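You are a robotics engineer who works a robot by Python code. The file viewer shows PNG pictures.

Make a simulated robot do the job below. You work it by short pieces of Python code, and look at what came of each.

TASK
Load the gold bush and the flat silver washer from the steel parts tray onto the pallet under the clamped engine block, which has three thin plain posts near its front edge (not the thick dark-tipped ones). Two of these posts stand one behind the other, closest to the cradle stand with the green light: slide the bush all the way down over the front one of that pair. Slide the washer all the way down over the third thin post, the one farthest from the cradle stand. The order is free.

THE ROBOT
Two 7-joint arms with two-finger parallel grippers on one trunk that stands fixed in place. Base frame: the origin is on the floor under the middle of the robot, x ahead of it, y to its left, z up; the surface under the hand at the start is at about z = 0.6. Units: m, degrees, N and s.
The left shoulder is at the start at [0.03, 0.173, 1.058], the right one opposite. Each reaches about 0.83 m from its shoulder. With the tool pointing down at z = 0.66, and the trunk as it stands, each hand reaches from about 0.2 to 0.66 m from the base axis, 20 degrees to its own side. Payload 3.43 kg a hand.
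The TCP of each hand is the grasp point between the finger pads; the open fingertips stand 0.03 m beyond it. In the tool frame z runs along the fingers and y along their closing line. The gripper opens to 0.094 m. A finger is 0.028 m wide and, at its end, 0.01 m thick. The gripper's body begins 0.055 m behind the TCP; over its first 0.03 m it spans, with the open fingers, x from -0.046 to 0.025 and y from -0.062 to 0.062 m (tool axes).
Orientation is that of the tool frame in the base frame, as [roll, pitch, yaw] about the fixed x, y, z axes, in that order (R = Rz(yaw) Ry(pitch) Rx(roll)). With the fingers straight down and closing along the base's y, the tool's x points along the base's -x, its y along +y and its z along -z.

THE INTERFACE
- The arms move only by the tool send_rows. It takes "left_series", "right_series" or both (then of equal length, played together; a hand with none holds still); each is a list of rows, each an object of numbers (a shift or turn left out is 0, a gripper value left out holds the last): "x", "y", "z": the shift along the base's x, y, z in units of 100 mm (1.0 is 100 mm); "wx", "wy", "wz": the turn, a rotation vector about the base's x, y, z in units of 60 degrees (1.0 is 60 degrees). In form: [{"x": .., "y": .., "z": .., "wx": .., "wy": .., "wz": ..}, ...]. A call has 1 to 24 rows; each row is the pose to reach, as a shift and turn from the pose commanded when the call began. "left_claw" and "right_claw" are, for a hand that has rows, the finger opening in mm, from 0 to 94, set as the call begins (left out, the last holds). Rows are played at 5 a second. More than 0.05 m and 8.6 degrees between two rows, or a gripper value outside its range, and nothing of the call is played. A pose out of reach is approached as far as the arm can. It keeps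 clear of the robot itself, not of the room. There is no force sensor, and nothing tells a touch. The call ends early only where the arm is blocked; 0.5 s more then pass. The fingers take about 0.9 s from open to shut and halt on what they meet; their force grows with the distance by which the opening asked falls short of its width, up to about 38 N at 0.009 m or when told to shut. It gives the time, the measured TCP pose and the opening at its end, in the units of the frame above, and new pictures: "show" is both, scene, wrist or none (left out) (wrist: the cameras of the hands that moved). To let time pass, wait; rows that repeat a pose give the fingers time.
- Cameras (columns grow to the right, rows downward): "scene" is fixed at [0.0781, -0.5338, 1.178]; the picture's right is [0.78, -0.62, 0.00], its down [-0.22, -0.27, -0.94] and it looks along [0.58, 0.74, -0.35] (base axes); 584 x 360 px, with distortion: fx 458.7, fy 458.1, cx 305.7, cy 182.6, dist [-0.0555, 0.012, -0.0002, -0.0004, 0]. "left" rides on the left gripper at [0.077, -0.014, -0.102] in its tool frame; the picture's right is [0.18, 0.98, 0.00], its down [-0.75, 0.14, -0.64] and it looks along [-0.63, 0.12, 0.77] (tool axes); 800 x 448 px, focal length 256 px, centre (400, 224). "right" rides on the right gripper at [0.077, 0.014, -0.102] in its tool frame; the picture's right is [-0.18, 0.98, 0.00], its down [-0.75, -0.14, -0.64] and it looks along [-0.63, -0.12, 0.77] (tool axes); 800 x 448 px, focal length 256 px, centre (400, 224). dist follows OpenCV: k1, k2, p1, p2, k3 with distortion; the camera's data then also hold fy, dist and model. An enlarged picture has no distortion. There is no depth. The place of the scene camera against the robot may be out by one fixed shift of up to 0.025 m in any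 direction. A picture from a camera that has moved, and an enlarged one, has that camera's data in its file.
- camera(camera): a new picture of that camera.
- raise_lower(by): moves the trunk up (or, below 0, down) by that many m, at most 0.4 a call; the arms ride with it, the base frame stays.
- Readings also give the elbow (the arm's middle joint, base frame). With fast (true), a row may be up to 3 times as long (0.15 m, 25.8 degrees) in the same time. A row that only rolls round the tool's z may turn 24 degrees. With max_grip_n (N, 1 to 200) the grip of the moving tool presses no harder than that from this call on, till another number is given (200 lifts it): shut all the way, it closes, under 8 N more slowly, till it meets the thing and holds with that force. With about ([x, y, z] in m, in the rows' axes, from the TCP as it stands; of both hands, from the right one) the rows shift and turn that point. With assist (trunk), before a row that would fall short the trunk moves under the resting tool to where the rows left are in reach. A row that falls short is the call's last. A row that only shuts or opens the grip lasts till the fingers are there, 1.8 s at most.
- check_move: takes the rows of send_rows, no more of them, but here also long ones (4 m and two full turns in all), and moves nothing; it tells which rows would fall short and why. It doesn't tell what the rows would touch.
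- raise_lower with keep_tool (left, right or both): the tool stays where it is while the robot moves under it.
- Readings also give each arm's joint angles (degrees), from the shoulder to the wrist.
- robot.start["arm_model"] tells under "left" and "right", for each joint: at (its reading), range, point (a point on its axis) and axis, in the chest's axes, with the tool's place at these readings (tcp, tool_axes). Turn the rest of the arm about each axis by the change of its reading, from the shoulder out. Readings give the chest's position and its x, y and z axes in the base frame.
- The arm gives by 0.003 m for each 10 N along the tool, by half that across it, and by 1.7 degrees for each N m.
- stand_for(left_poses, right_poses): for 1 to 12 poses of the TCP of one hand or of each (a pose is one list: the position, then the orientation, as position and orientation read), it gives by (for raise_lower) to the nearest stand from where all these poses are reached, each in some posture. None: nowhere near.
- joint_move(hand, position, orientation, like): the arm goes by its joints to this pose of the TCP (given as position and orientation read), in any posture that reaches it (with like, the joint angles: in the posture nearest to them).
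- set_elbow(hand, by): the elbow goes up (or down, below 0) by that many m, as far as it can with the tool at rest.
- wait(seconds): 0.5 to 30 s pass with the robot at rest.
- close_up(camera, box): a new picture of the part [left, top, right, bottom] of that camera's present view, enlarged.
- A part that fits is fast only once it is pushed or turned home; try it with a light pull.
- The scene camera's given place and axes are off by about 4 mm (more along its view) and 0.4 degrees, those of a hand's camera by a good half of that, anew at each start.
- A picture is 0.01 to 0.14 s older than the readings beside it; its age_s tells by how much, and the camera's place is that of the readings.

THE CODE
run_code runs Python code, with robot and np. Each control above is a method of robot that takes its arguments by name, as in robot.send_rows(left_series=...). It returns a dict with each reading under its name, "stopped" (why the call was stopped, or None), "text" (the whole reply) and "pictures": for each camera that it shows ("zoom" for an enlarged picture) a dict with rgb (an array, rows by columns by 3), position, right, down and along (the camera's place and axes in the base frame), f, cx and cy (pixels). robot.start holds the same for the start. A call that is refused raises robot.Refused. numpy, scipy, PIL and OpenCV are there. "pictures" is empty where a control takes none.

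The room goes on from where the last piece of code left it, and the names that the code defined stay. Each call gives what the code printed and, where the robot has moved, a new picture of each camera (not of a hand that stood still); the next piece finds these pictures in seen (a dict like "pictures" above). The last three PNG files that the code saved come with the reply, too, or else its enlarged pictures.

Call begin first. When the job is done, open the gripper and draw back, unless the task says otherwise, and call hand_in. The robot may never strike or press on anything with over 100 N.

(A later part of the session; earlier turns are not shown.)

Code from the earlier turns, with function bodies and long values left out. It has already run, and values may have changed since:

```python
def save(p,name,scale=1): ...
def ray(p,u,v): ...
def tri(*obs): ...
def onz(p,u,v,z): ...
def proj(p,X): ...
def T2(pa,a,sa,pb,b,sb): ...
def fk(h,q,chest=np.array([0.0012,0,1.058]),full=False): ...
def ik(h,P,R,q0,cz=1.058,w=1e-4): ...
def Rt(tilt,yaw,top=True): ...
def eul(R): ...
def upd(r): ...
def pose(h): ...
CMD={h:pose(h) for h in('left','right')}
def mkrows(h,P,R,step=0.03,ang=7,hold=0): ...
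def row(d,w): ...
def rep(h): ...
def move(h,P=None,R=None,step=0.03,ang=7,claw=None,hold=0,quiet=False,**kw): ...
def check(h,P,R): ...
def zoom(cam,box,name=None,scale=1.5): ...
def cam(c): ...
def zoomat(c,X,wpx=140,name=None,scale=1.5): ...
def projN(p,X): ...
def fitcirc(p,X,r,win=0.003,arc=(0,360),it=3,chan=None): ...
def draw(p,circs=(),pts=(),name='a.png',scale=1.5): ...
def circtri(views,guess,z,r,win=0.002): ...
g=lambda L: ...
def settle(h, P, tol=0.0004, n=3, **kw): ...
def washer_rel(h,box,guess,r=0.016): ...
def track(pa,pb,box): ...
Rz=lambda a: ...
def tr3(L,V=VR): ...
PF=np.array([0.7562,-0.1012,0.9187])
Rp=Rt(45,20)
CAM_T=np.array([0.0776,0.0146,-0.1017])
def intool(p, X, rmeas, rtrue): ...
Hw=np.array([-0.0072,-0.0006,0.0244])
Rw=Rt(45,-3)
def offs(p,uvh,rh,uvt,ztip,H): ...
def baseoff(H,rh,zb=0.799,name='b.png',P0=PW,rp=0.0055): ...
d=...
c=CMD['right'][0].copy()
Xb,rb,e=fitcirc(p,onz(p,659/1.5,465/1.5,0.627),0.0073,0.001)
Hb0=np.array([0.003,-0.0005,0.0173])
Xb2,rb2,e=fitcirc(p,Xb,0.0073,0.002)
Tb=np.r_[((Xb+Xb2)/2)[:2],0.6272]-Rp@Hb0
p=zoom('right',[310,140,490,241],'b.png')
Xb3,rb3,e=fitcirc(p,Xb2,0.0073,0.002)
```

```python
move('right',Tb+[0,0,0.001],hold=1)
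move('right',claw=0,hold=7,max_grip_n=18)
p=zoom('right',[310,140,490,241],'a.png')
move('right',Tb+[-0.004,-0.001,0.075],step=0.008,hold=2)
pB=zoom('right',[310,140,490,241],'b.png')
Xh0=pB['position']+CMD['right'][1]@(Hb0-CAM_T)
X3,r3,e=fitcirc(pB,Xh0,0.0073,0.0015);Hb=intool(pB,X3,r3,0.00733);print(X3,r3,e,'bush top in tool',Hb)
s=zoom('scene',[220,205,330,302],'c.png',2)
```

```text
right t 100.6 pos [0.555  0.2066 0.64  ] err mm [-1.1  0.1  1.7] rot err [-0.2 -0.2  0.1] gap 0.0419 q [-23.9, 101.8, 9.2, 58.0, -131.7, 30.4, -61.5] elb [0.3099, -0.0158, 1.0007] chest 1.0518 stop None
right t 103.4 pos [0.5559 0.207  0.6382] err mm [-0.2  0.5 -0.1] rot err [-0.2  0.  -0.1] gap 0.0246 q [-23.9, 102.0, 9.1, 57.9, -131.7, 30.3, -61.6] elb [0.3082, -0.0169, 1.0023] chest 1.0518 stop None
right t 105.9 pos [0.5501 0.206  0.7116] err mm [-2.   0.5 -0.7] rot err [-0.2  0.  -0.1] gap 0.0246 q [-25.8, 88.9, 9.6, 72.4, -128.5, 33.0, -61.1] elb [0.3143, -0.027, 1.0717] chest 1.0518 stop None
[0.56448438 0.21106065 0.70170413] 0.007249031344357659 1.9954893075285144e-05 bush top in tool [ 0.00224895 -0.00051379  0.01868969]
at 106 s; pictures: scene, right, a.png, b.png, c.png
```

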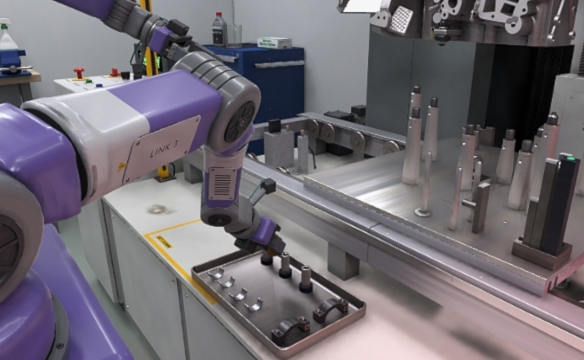

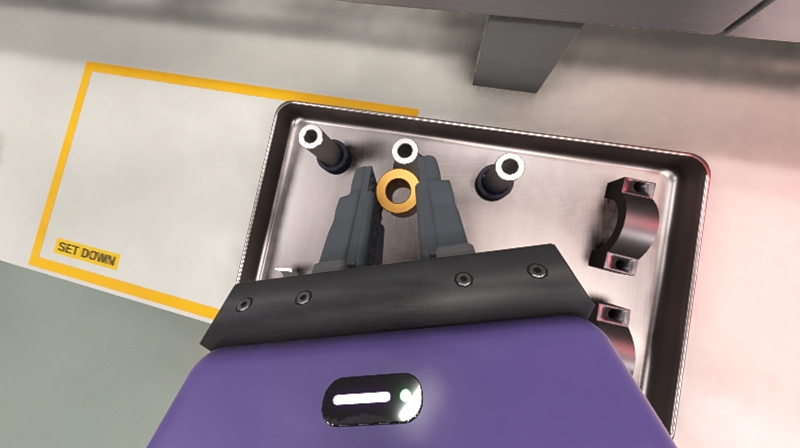

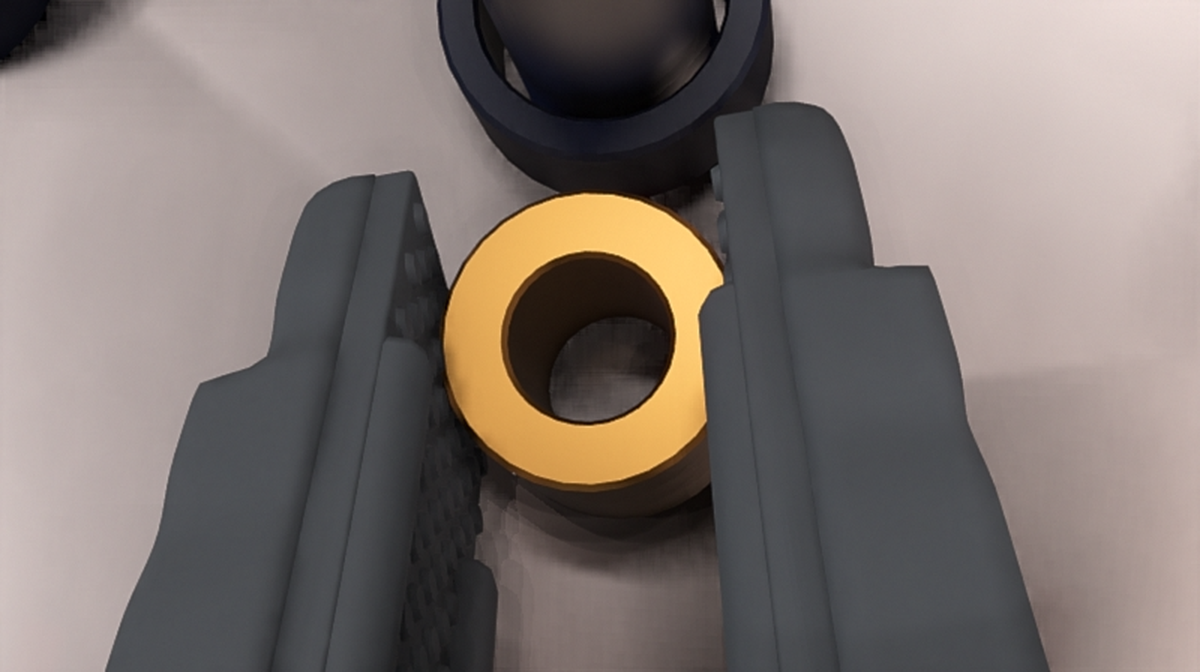

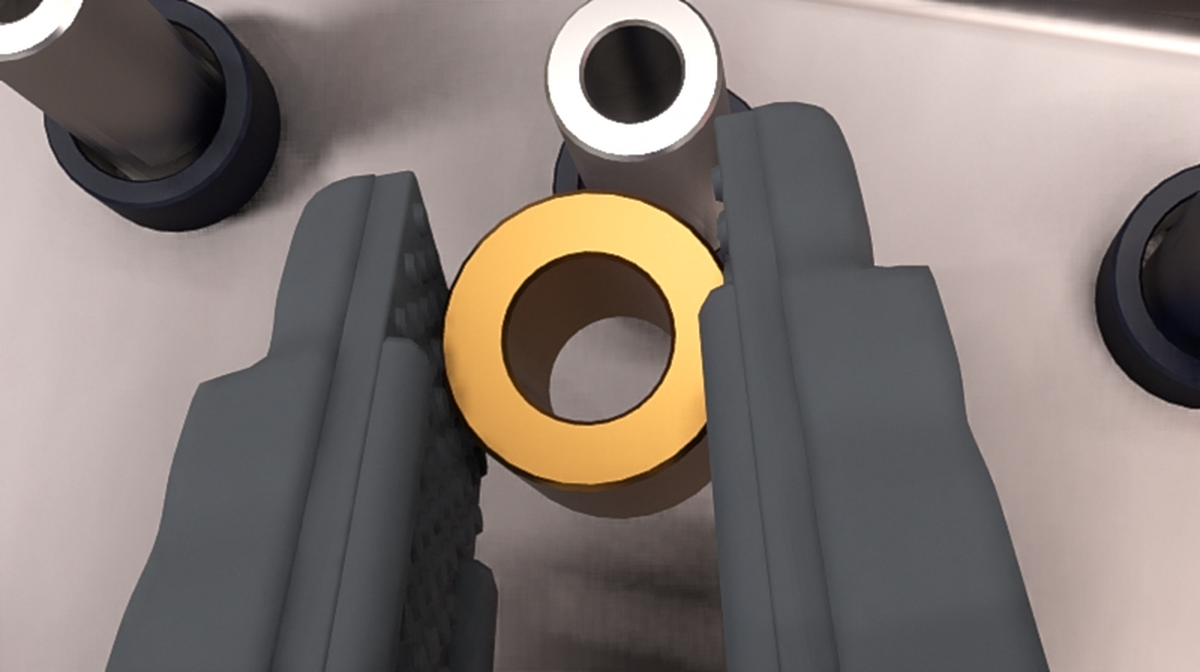

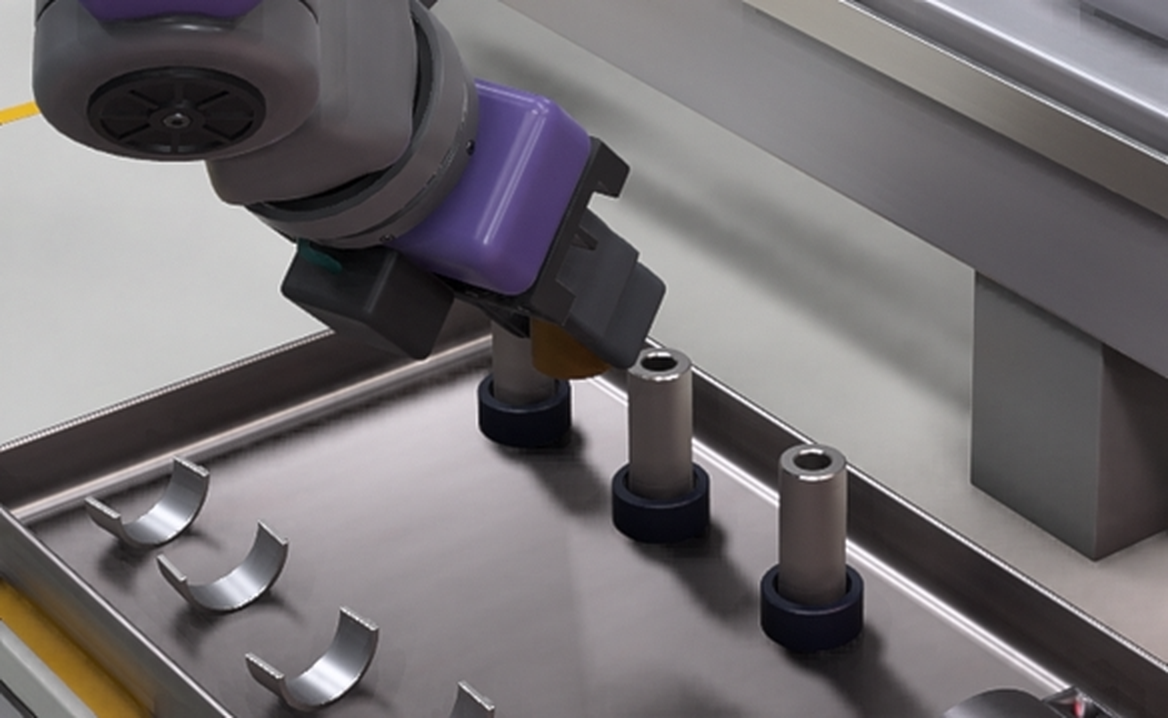

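```python
move('right',[0.53,0.15,0.86],step=0.025)
move('right',[0.58,-0.03,0.99],Rt(45,3),step=0.025)
Tf=PF+[0,0,0.024+0.010]-Rw@Hb;print(Tf)
check('right',Tf+[0,0,0.02],Rw)
move('right',Tf+[0,0,0.02],Rw,step=0.02)
check('right',Tf+[0,0,-0.13],Rw)
move('right',Tf,Rw,step=0.006,hold=2)
p=zoom('right',[310,140,490,241],'a.png')
s=zoom('scene',[415,115,513,185],'c.png',2)
```

```text
right t 107.8 pos [0.5306 0.1507 0.8571] err mm [ 0.6  0.7 -2.9] rot err [-0.2 -0.1  0.2] gap 0.0246 q [-24.9, 61.8, 11.2, 98.7, -122.6, 34.0, -63.7] elb [0.3003, -0.0908, 1.2141] chest 1.0538 stop None
right t 110.2 pos [ 0.5803 -0.0288  0.9934] err mm [0.3 1.2 3.4] rot err [ 0.1  0.  -0. ] gap 0.0246 q [-17.0, 36.3, 5.4, 104.8, -94.9, 29.1, -86.8] elb [0.2367, -0.1911, 1.2999] chest 1.0537 stop None
[ 0.74138755 -0.10093821  0.96432536]
every row is in reach
right t 112.5 pos [ 0.7415 -0.1008  0.9843] err mm [ 0.1  0.1 -0. ] rot err [-0.  -0.  -0.2] gap 0.0246 q [-3.7, 58.7, 14.1, 57.7, -67.6, 35.4, -131.0] elb [0.3222, -0.1942, 1.1933] chest 1.0537 stop None
every row is in reach
right t 113.7 pos [ 0.7408 -0.1018  0.9635] err mm [-0.6 -0.9 -0.8] rot err [-0.1 -0.1 -0.2] gap 0.0246 q [-3.7, 59.8, 12.1, 59.1, -69.3, 33.0, -128.0] elb [0.3276, -0.1959, 1.187] chest 1.0537 stop None
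at 114 s; pictures: scene, right, a.png, c.png
```

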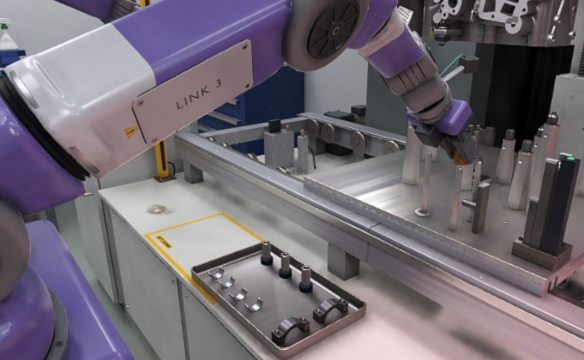

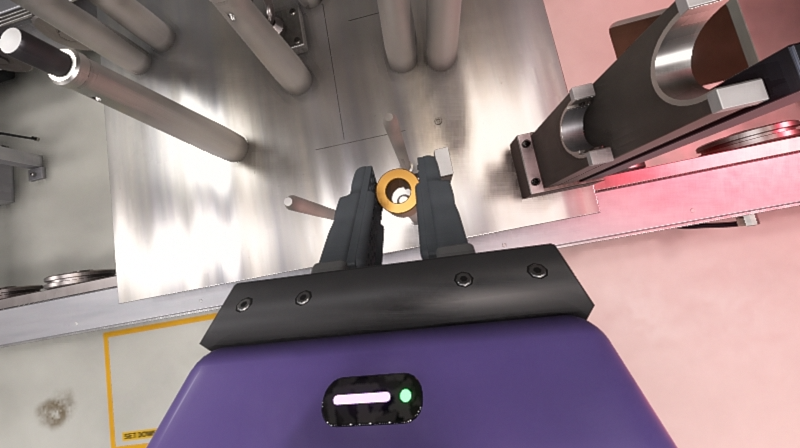

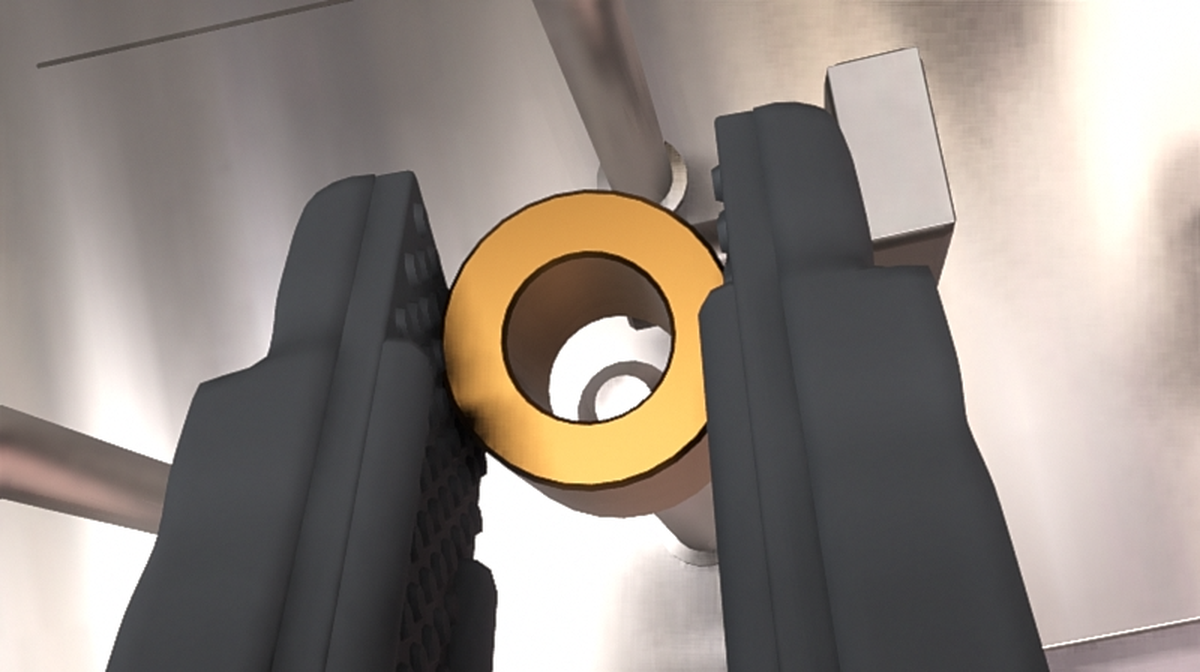

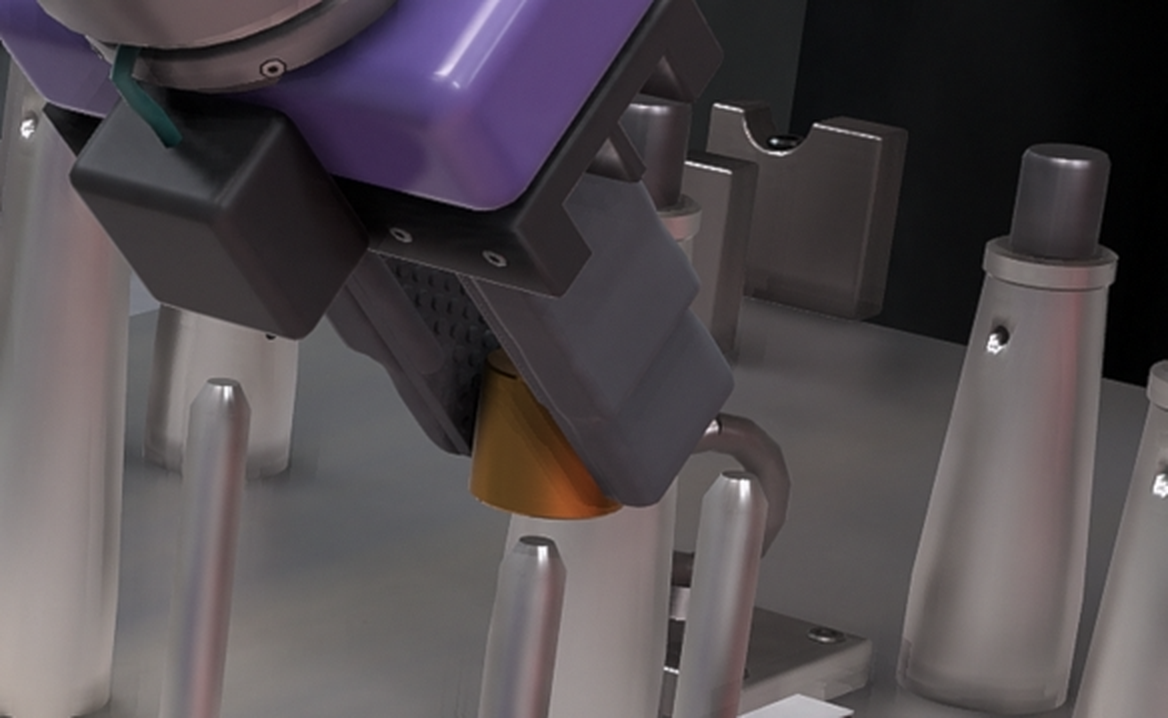

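```python
def bushoff(ztip,name='a.png',arc=(-30,130)):
    p=zoom('right',[335,157,469,232])
    Xh0=p['position']+CMD['right'][1]@(Hb-CAM_T)
    Xh,r1,e1=fitcirc(p,Xh0,0.0073,0.0008)
    Xl,r3,e3=fitcirc(p,Xh-[0,0,0.0235],0.0069,0.0008,arc=(-20,110))
    Xt,r2,e2=fitcirc(p,[Xh[0],Xh[1],ztip],0.003,0.0012,arc=arc)
    draw(p,[(Xh,r1),(Xl,r3),(Xt,r2)],name=name)
    print('top',Xh.round(4),round(r1,5),'low',Xl.round(4),round(r3,5),'tip',Xt.round(4),round(r2,5),'offset',((Xt-Xh)*1000).round(2),((Xt-Xl)*1000).round(2))
    return Xt-Xh
d=bushoff(PF[2]+0.001)
move('right',CMD['right'][0]+[d[0]*0.6,d[1]*0.6,-0.007],step=0.003,hold=2)
d=bushoff(PF[2]+0.001,'b.png')
s=zoom('scene',[415,115,513,185],'c.png',2)
```

```text
top [ 0.7553 -0.1009  0.9516] 0.00732 low [ 0.7555 -0.1008  0.9281] 0.00682 tip [ 0.7553 -0.1003  0.9197] 0.00292 offset [-2.000e-02  6.300e-01 -3.189e+01] [-0.2   0.57 -8.39]
right t 114.8 pos [ 0.7386 -0.1     0.9567] err mm [-2.8  0.6 -0.6] rot err [-0.1 -0.1 -0.1] gap 0.0246 q [-3.9, 60.0, 11.3, 59.8, -70.1, 32.1, -126.5] elb [0.3219, -0.1928, 1.187] chest 1.0537 stop None
top [ 0.7557 -0.1002  0.9462] 0.00734 low [ 0.756  -0.1001  0.9227] 0.00681 tip [ 0.7569 -0.1004  0.9197] 0.00299 offset [  1.22  -0.17 -26.49] [ 0.96 -0.3  -2.99]
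at 115 s; pictures: scene, right, a.png, b.png, c.png
```

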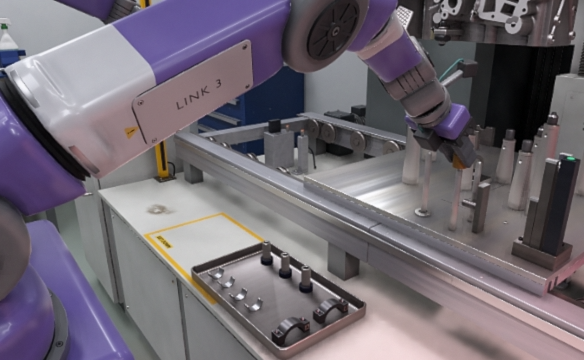

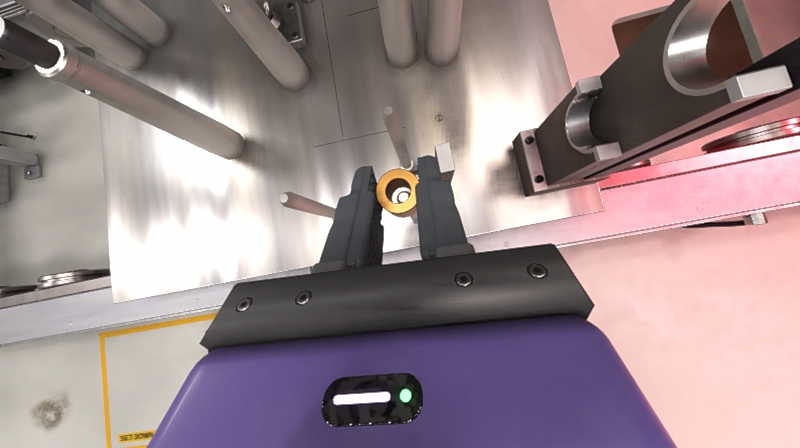

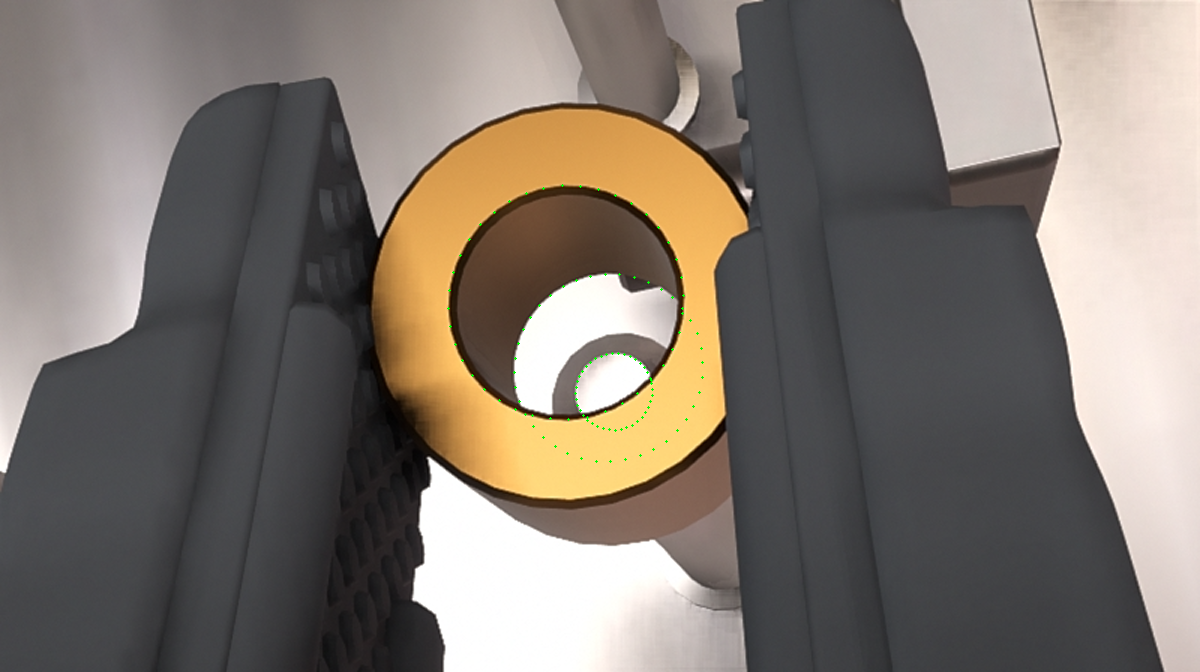

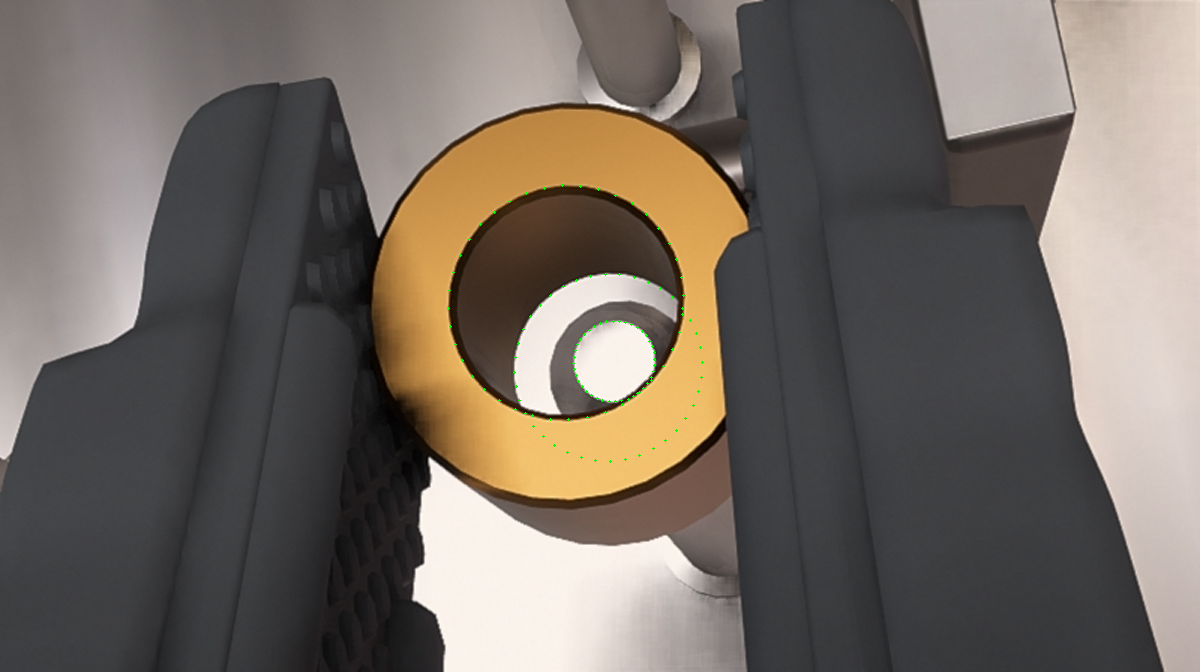

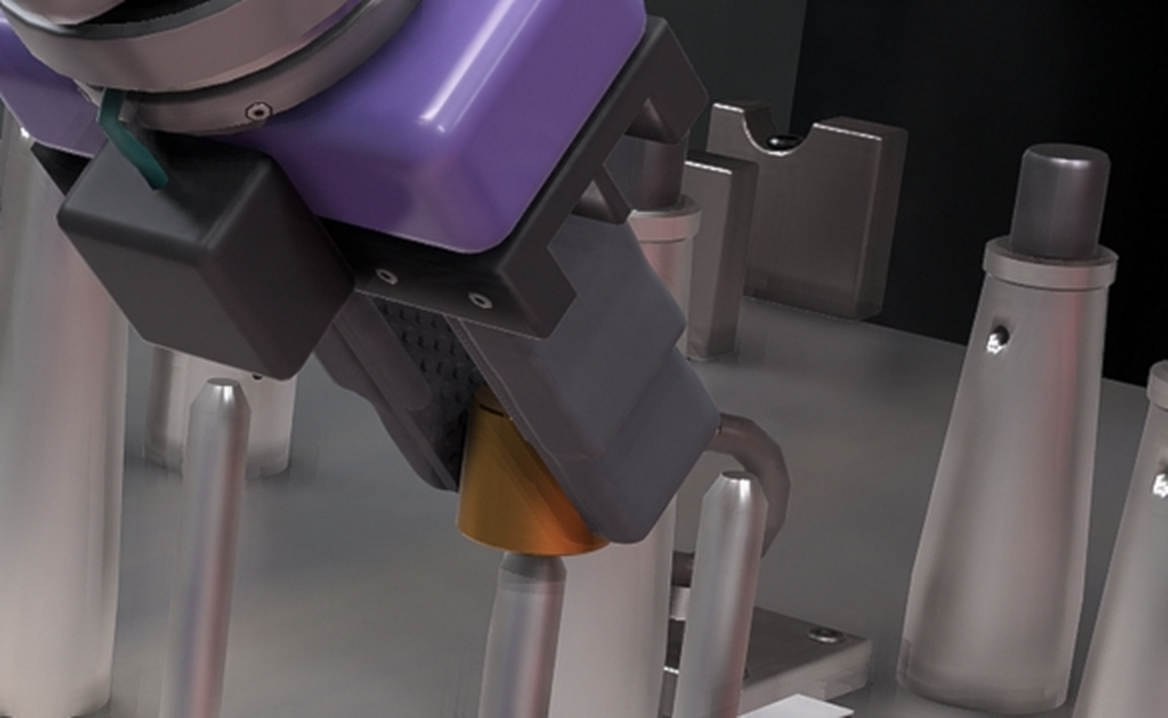

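```python
move('right',CMD['right'][0]+[0.0003,-0.0001,-0.009],step=0.002,hold=1)
d=bushoff(PF[2]+0.001,'a.png',arc=(-60,170))
move('right',CMD['right'][0]+[d[0]*0.4,d[1]*0.4,-0.02],step=0.003,hold=1)
d=bushoff(PF[2]+0.001,'b.png',arc=(0,360))
s=zoom('scene',[415,135,513,205],'c.png',2)
```

```text
right t 116.1 pos [ 0.7412 -0.1008  0.9487] err mm [-0.5 -0.1  0.4] rot err [-0.1  0.  -0.2] gap 0.0246 q [-3.9, 61.0, 10.8, 59.5, -70.5, 31.4, -125.9] elb [0.3269, -0.1905, 1.1828] chest 1.0537 stop None
top [ 0.7571 -0.1011  0.937 ] 0.00734 low [ 0.7573 -0.101   0.9135] 0.0068 tip [ 0.7569 -0.1014  0.9197] 0.00299 offset [ -0.21  -0.27 -17.29] [-0.44 -0.36  6.21]
right t 117.8 pos [ 0.7404 -0.1011  0.929 ] err mm [-1.2 -0.3  0.7] rot err [-0.1  0.  -0.1] gap 0.0246 q [-4.0, 62.4, 8.9, 60.1, -72.3, 29.1, -123.0] elb [0.3303, -0.1902, 1.1725] chest 1.0537 stop None
top [ 0.7565 -0.1023  0.9162] 0.00735 low [ 0.7576 -0.1018  0.8927] 0.0066 tip [ 0.7563 -0.1022  0.9197] 0.00298 offset [-0.25  0.13  3.51] [-1.28 -0.39 27.01]
at 118 s; pictures: scene, right, a.png, b.png, c.png
```

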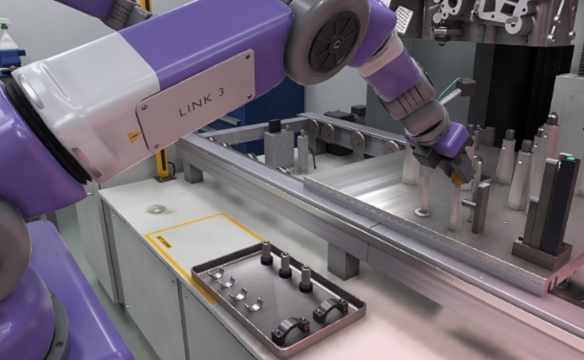

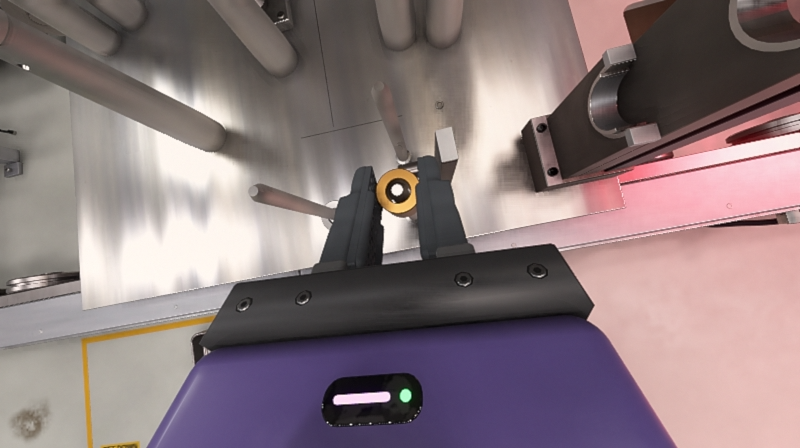

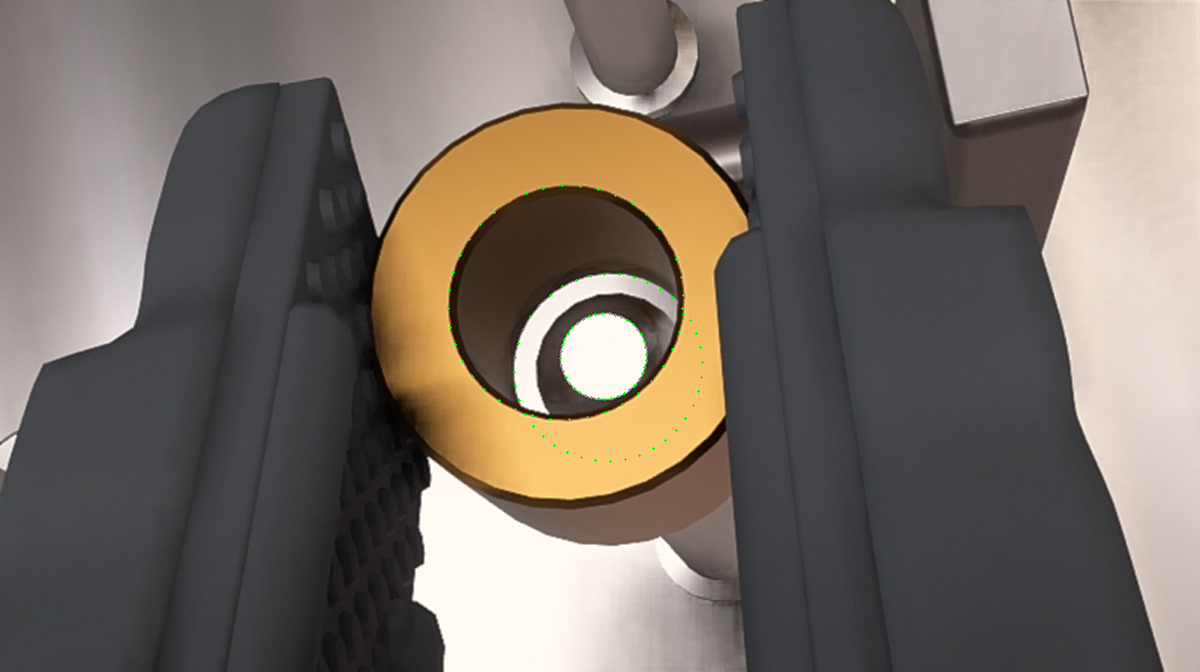

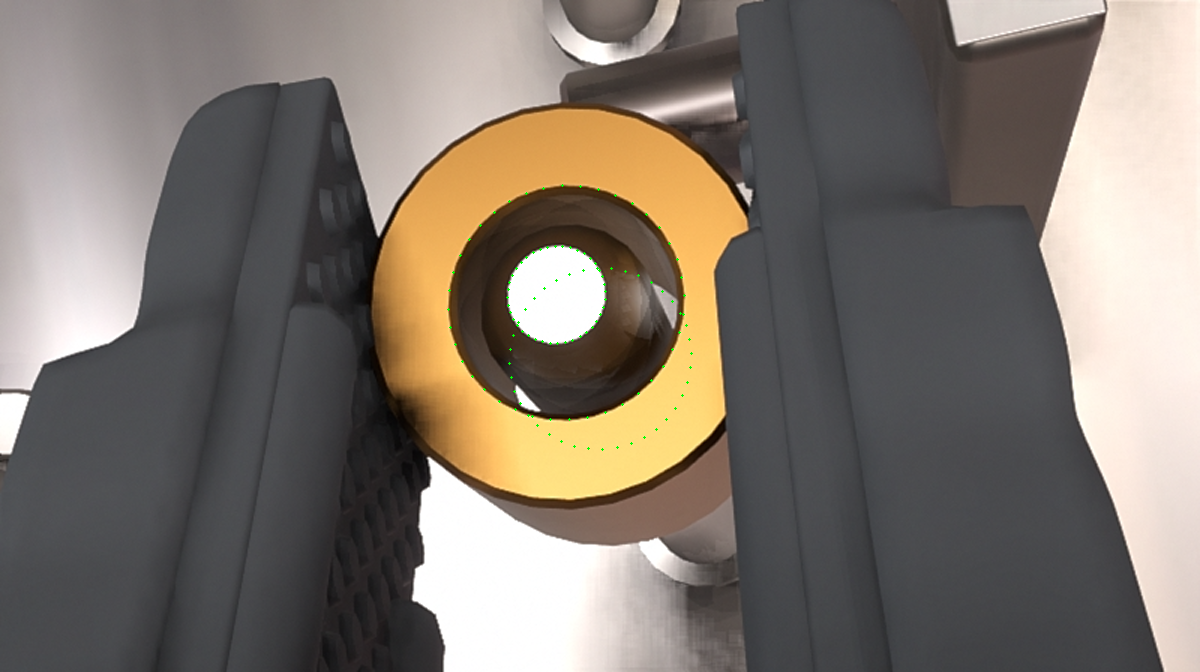

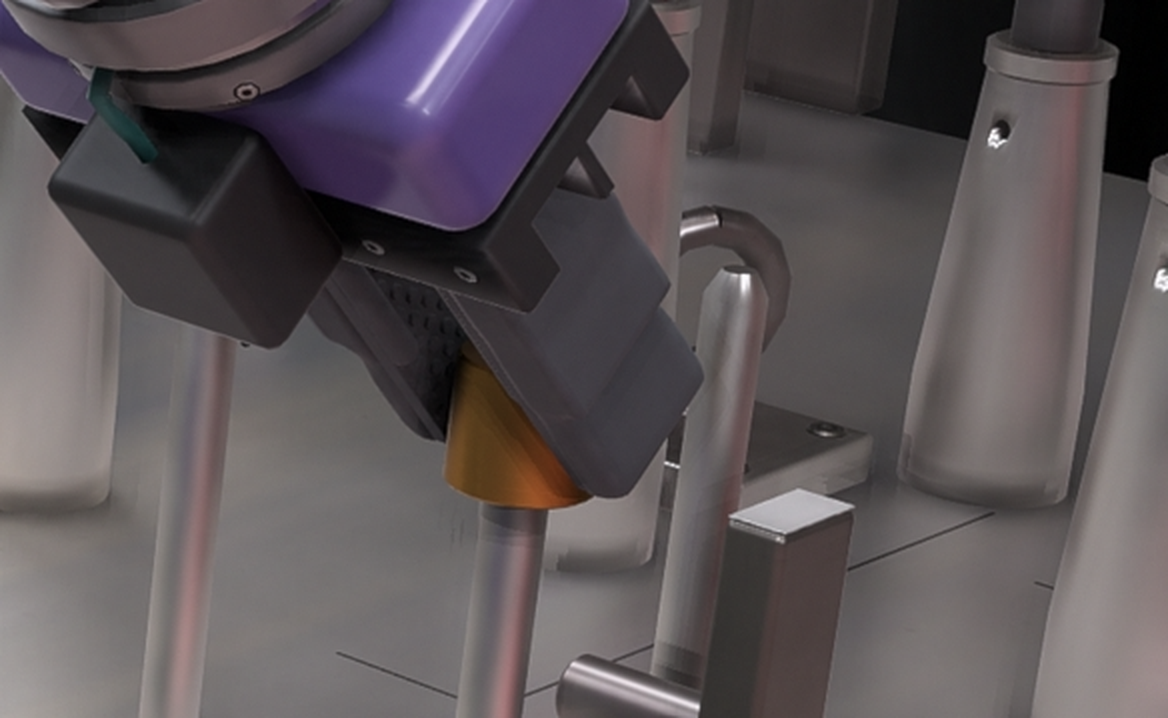

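```python
c=CMD['right'][0].copy();print(c)
for z in (0.905,0.882,0.86):
    move('right',[c[0],c[1],z],step=0.004,hold=1)
    if abs(pose('right')[0][2]-z)>0.003: print('lagging');break
    if z==0.882: p=zoom('right',[310,120,510,241],'a.png')
p=zoom('right',[310,120,510,241],'b.png')
s=zoom('scene',[405,170,503,240],'c.png',2)
```

```text
[ 0.74159302 -0.10077059  0.92832536]
right t 119.4 pos [ 0.7399 -0.0989  0.9062] err mm [-1.7  1.9  1.2] rot err [-0.1  0.  -0.1] gap 0.0246 q [-4.3, 64.3, 6.7, 60.4, -74.2, 26.8, -119.6] elb [0.3357, -0.1836, 1.1645] chest 1.0537 stop None
right t 121.1 pos [ 0.74   -0.102   0.8809] err mm [-1.6 -1.2 -1.1] rot err [-0.1  0.  -0.1] gap 0.0246 q [-4.6, 66.6, 4.3, 60.3, -76.3, 24.4, -116.0] elb [0.3403, -0.183, 1.1524] chest 1.0537 stop None
right t 122.8 pos [ 0.7416 -0.101   0.8594] err mm [ 0.  -0.2 -0.6] rot err [-0.1 -0.1 -0.3] gap 0.0246 q [-4.8, 69.0, 2.4, 59.3, -78.0, 22.5, -113.1] elb [0.3416, -0.1763, 1.1394] chest 1.0537 stop None
at 123 s; pictures: scene, right, a.png, b.png, c.png
```

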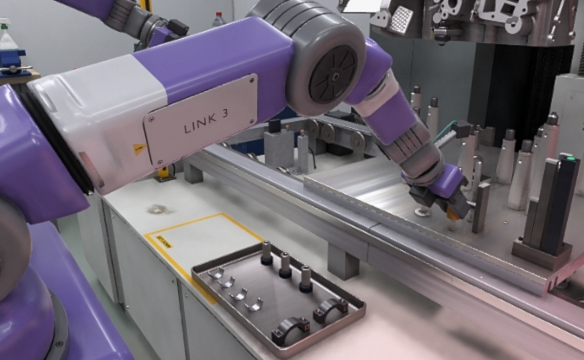

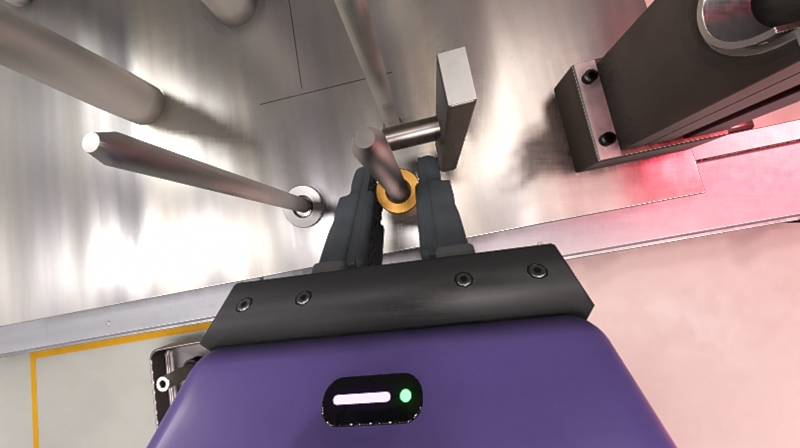

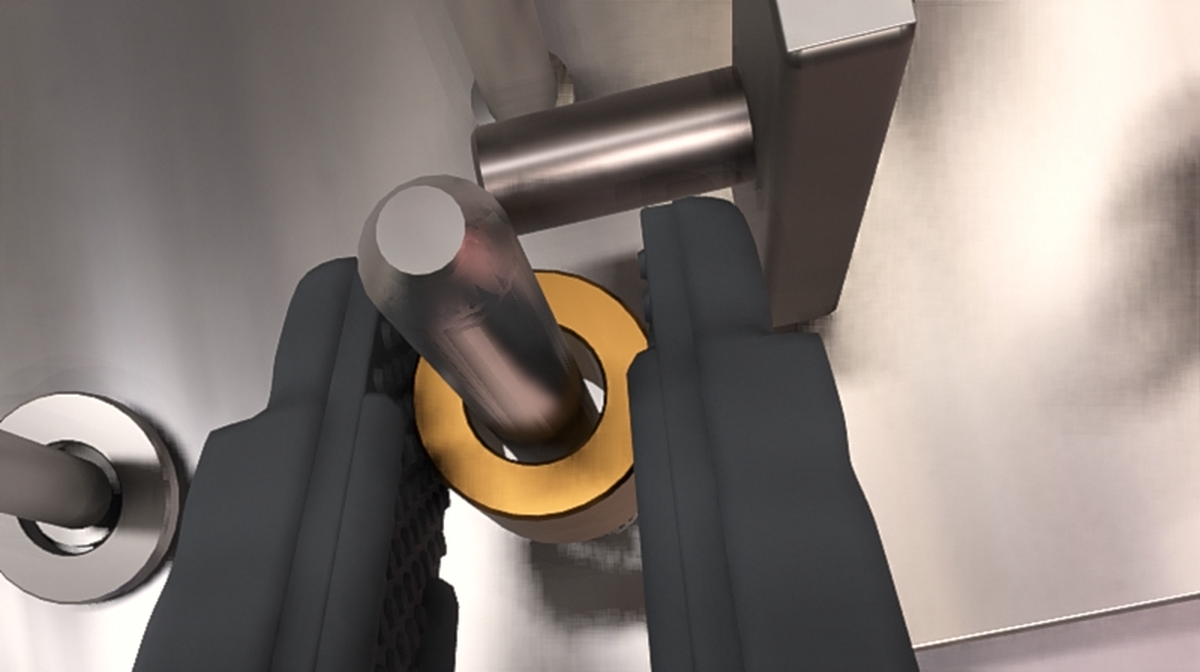

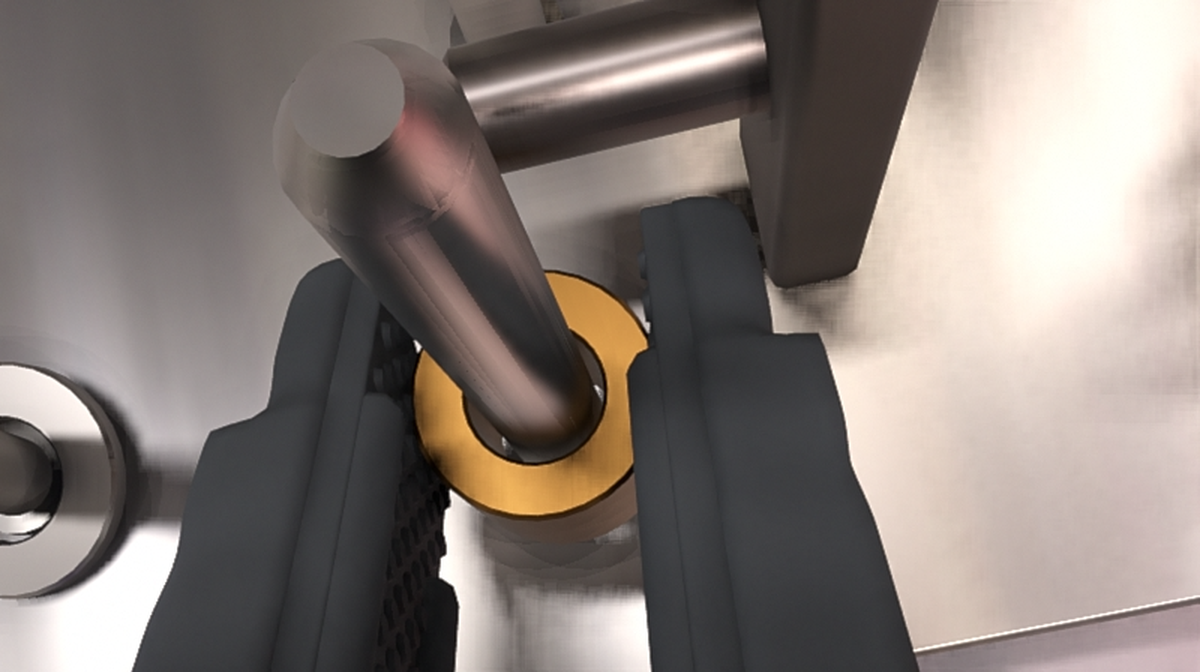

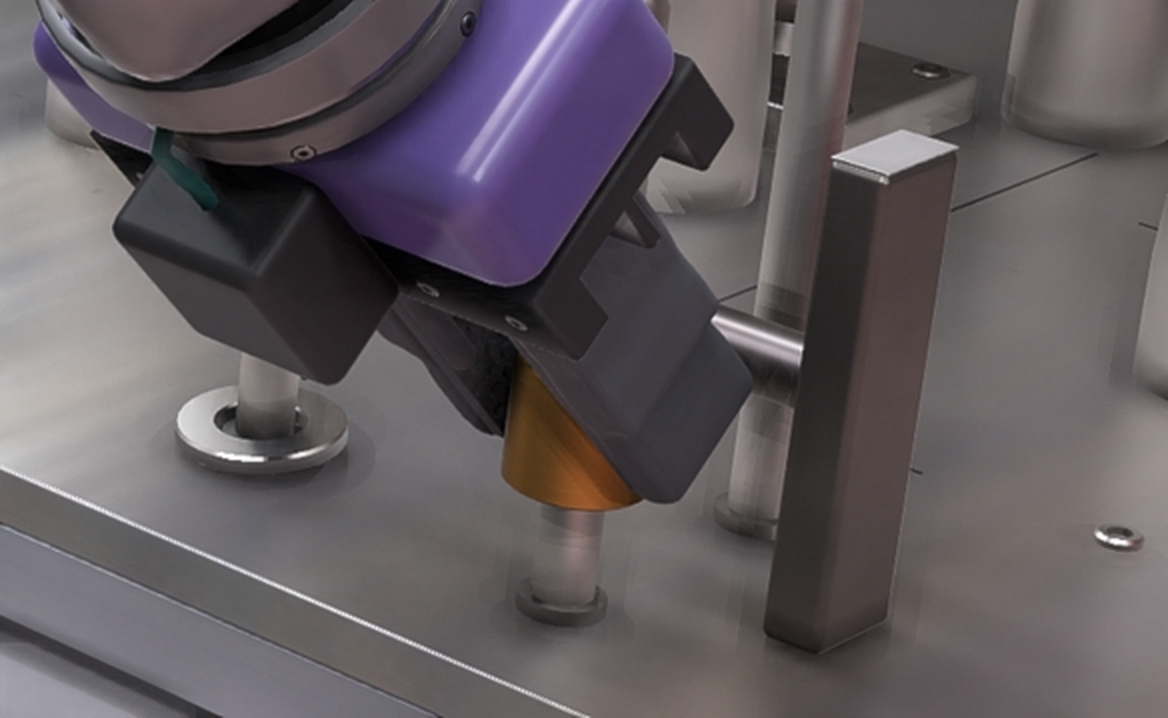

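```python
move('right',[c[0],c[1],0.841],step=0.004,hold=2)
s0=zoom('scene',[405,180,503,240])
for z in (0.8385,0.8365,0.8345):
    move('right',[c[0],c[1],z],hold=2)
    s=zoom('scene',[405,180,503,240]);print(track(s0,s,[180,90,320,190]))
    if pose('right')[0][2]-z>0.0022: break
save(s,'c.png',2)
p=zoom('right',[310,120,510,241],'b.png')
```

```text
right t 124.3 pos [ 0.74   -0.0999  0.8417] err mm [-1.6  0.9  0.7] rot err [-0.1 -0.1 -0.2] gap 0.0246 q [-5.0, 71.0, 0.8, 58.5, -79.4, 21.0, -110.7] elb [0.3445, -0.1695, 1.1323] chest 1.0537 stop None
right t 125.0 pos [ 0.7393 -0.0993  0.8381] err mm [-2.3  1.5 -0.4] rot err [-0.1  0.  -0.2] gap 0.0246 q [-5.2, 71.3, 0.3, 58.6, -79.8, 20.7, -109.7] elb [0.3438, -0.171, 1.1278] chest 1.0537 stop None
[-5.18 11.59  0.99]
right t 125.7 pos [ 0.7401 -0.1014  0.8371] err mm [-1.5 -0.6  0.6] rot err [-0.1 -0.1 -0.2] gap 0.0246 q [-5.1, 71.5, 0.1, 58.5, -80.0, 20.4, -109.5] elb [0.3459, -0.1708, 1.1234] chest 1.0537 stop None
[-1.04 16.9   0.99]
right t 126.5 pos [ 0.74   -0.1013  0.8371] err mm [-1.6 -0.5  2.6] rot err [-0.2 -0.3 -0.1] gap 0.0246 q [-4.1, 71.6, 2.2, 58.5, -82.7, 21.4, -108.7] elb [0.347, -0.1753, 1.1244] chest 1.0539 stop None
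[-1.62 17.26  0.99]
at 126 s; pictures: scene, right, c.png, b.png
```

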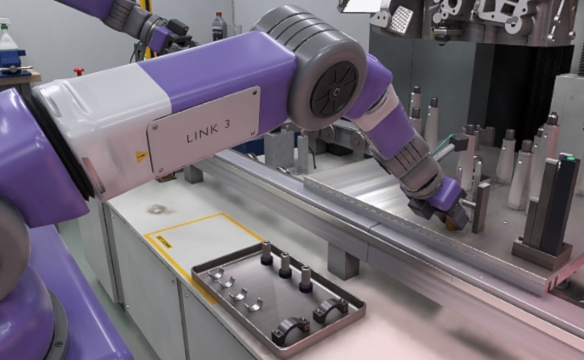

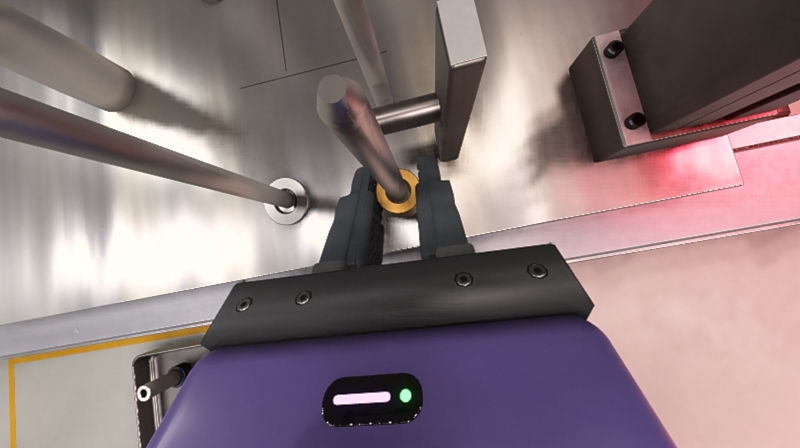

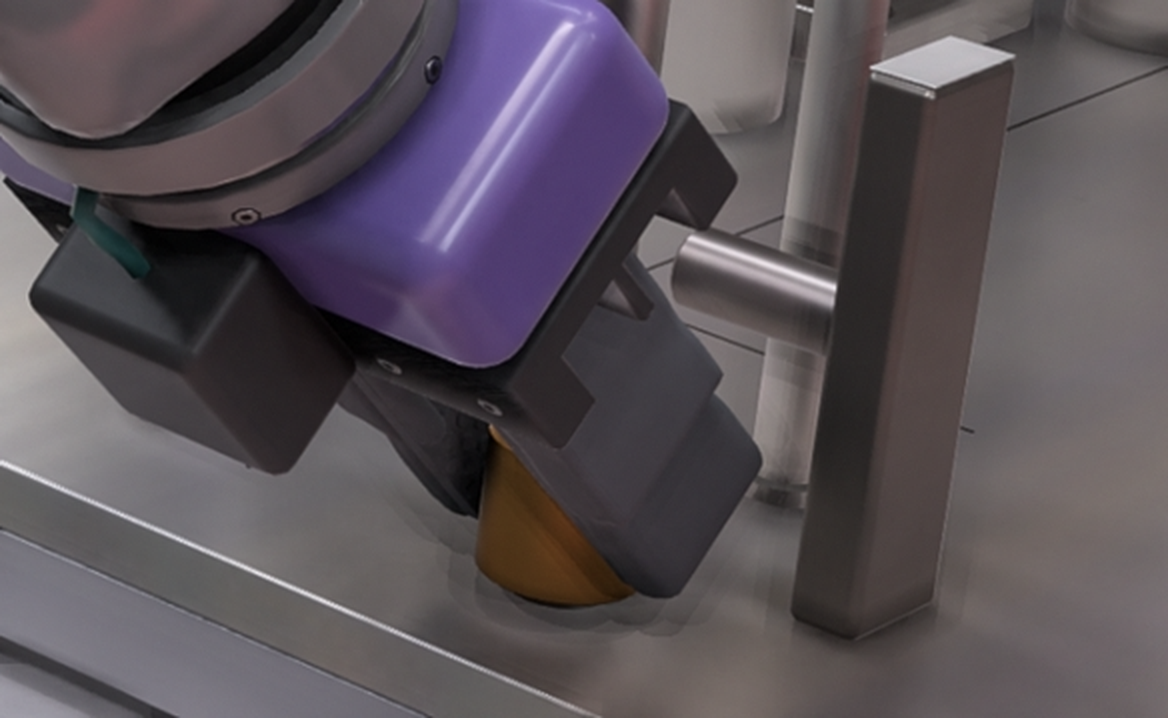

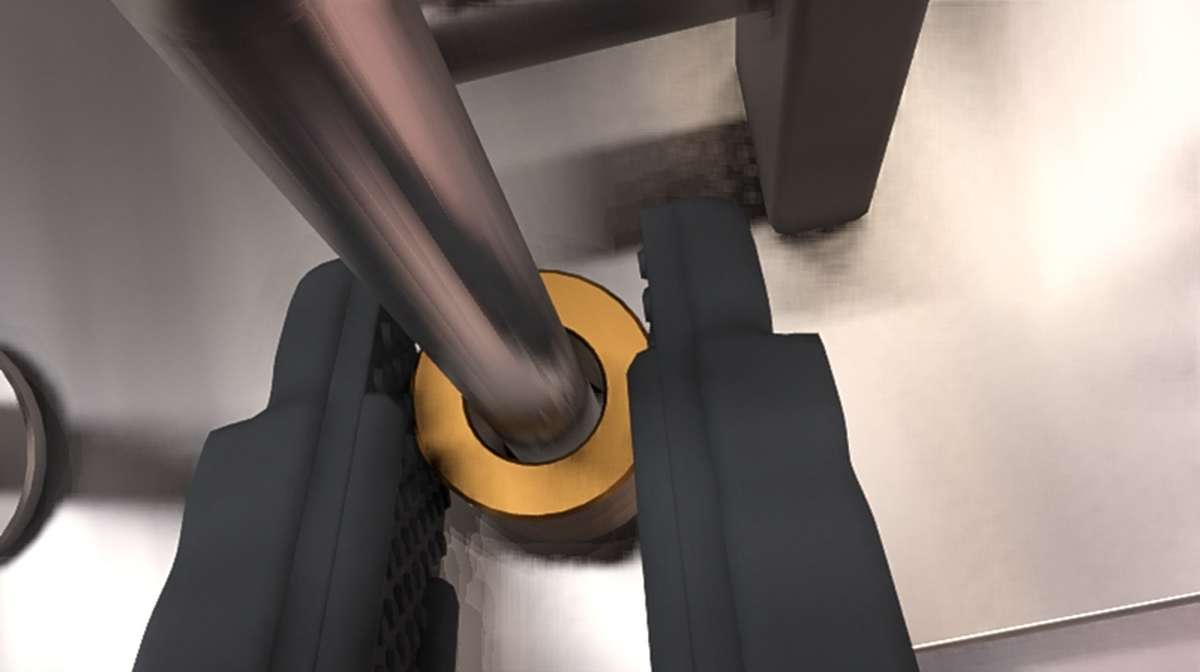

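```python
move('right',[c[0]-0.0005,c[1],0.837],hold=1)
move('right',claw=35,hold=6)
p=zoom('right',[310,120,510,241],'a.png')
c2=CMD['right'][0].copy()
move('right',c2+[-0.015,0.0008,0.008],step=0.004)
move('right',c2+[-0.06,0.003,0.04],step=0.012)
move('right',[0.66,-0.07,0.95],step=0.025,claw=35)
move('right',claw=94,hold=4,max_grip_n=200)
s=zoom('scene',[395,180,493,240],'c.png',2)
p=zoomat('right',[0.762,-0.062,0.81],170,'b.png')
```

```text
right t 127.0 pos [ 0.7394 -0.101   0.837 ] err mm [-1.7 -0.2  0. ] rot err [-0.1 -0.1 -0.1] gap 0.0246 q [-4.2, 71.4, 2.3, 58.8, -82.5, 21.5, -108.7] elb [0.3471, -0.1749, 1.1265] chest 1.0538 stop None
right t 129.0 pos [ 0.7406 -0.1008  0.837 ] err mm [-0.5 -0.   0. ] rot err [-0.1 -0.1 -0.1] gap 0.0346 q [-4.0, 71.5, 2.5, 58.5, -82.3, 21.6, -109.2] elb [0.3444, -0.1749, 1.1309] chest 1.0538 stop None
right t 130.4 pos [ 0.7262 -0.1006  0.8465] err mm [ 0.1 -0.6  1.5] rot err [-0.1 -0.1 -0. ] gap 0.0346 q [-6.2, 67.8, -1.1, 65.1, -86.7, 19.8, -101.1] elb [0.3418, -0.1732, 1.1484] chest 1.0538 stop None
right t 131.8 pos [ 0.6821 -0.0981  0.8751] err mm [ 1.  -0.3 -1.9] rot err [-0.1 -0.1 -0. ] gap 0.0346 q [-11.2, 57.6, -5.8, 82.1, -101.0, 19.0, -81.4] elb [0.3134, -0.1707, 1.2068] chest 1.0538 stop None
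right t 133.0 pos [ 0.6603 -0.0685  0.9489] err mm [ 0.3  1.5 -1.1] rot err [-0.1  0.  -0.1] gap 0.0346 q [-15.6, 48.4, -2.6, 87.2, -86.8, 24.8, -94.2] elb [0.2899, -0.1734, 1.2538] chest 1.0538 stop None
right t 134.7 pos [ 0.6604 -0.0685  0.9489] err mm [ 0.4  1.5 -1.1] rot err [-0.1  0.  -0.1] gap 0.094 q [-15.5, 48.4, -2.6, 87.1, -86.7, 24.8, -94.3] elb [0.2848, -0.1724, 1.2535] chest 1.0538 stop None
at 135 s; pictures: scene, right, a.png, c.png, b.png
```

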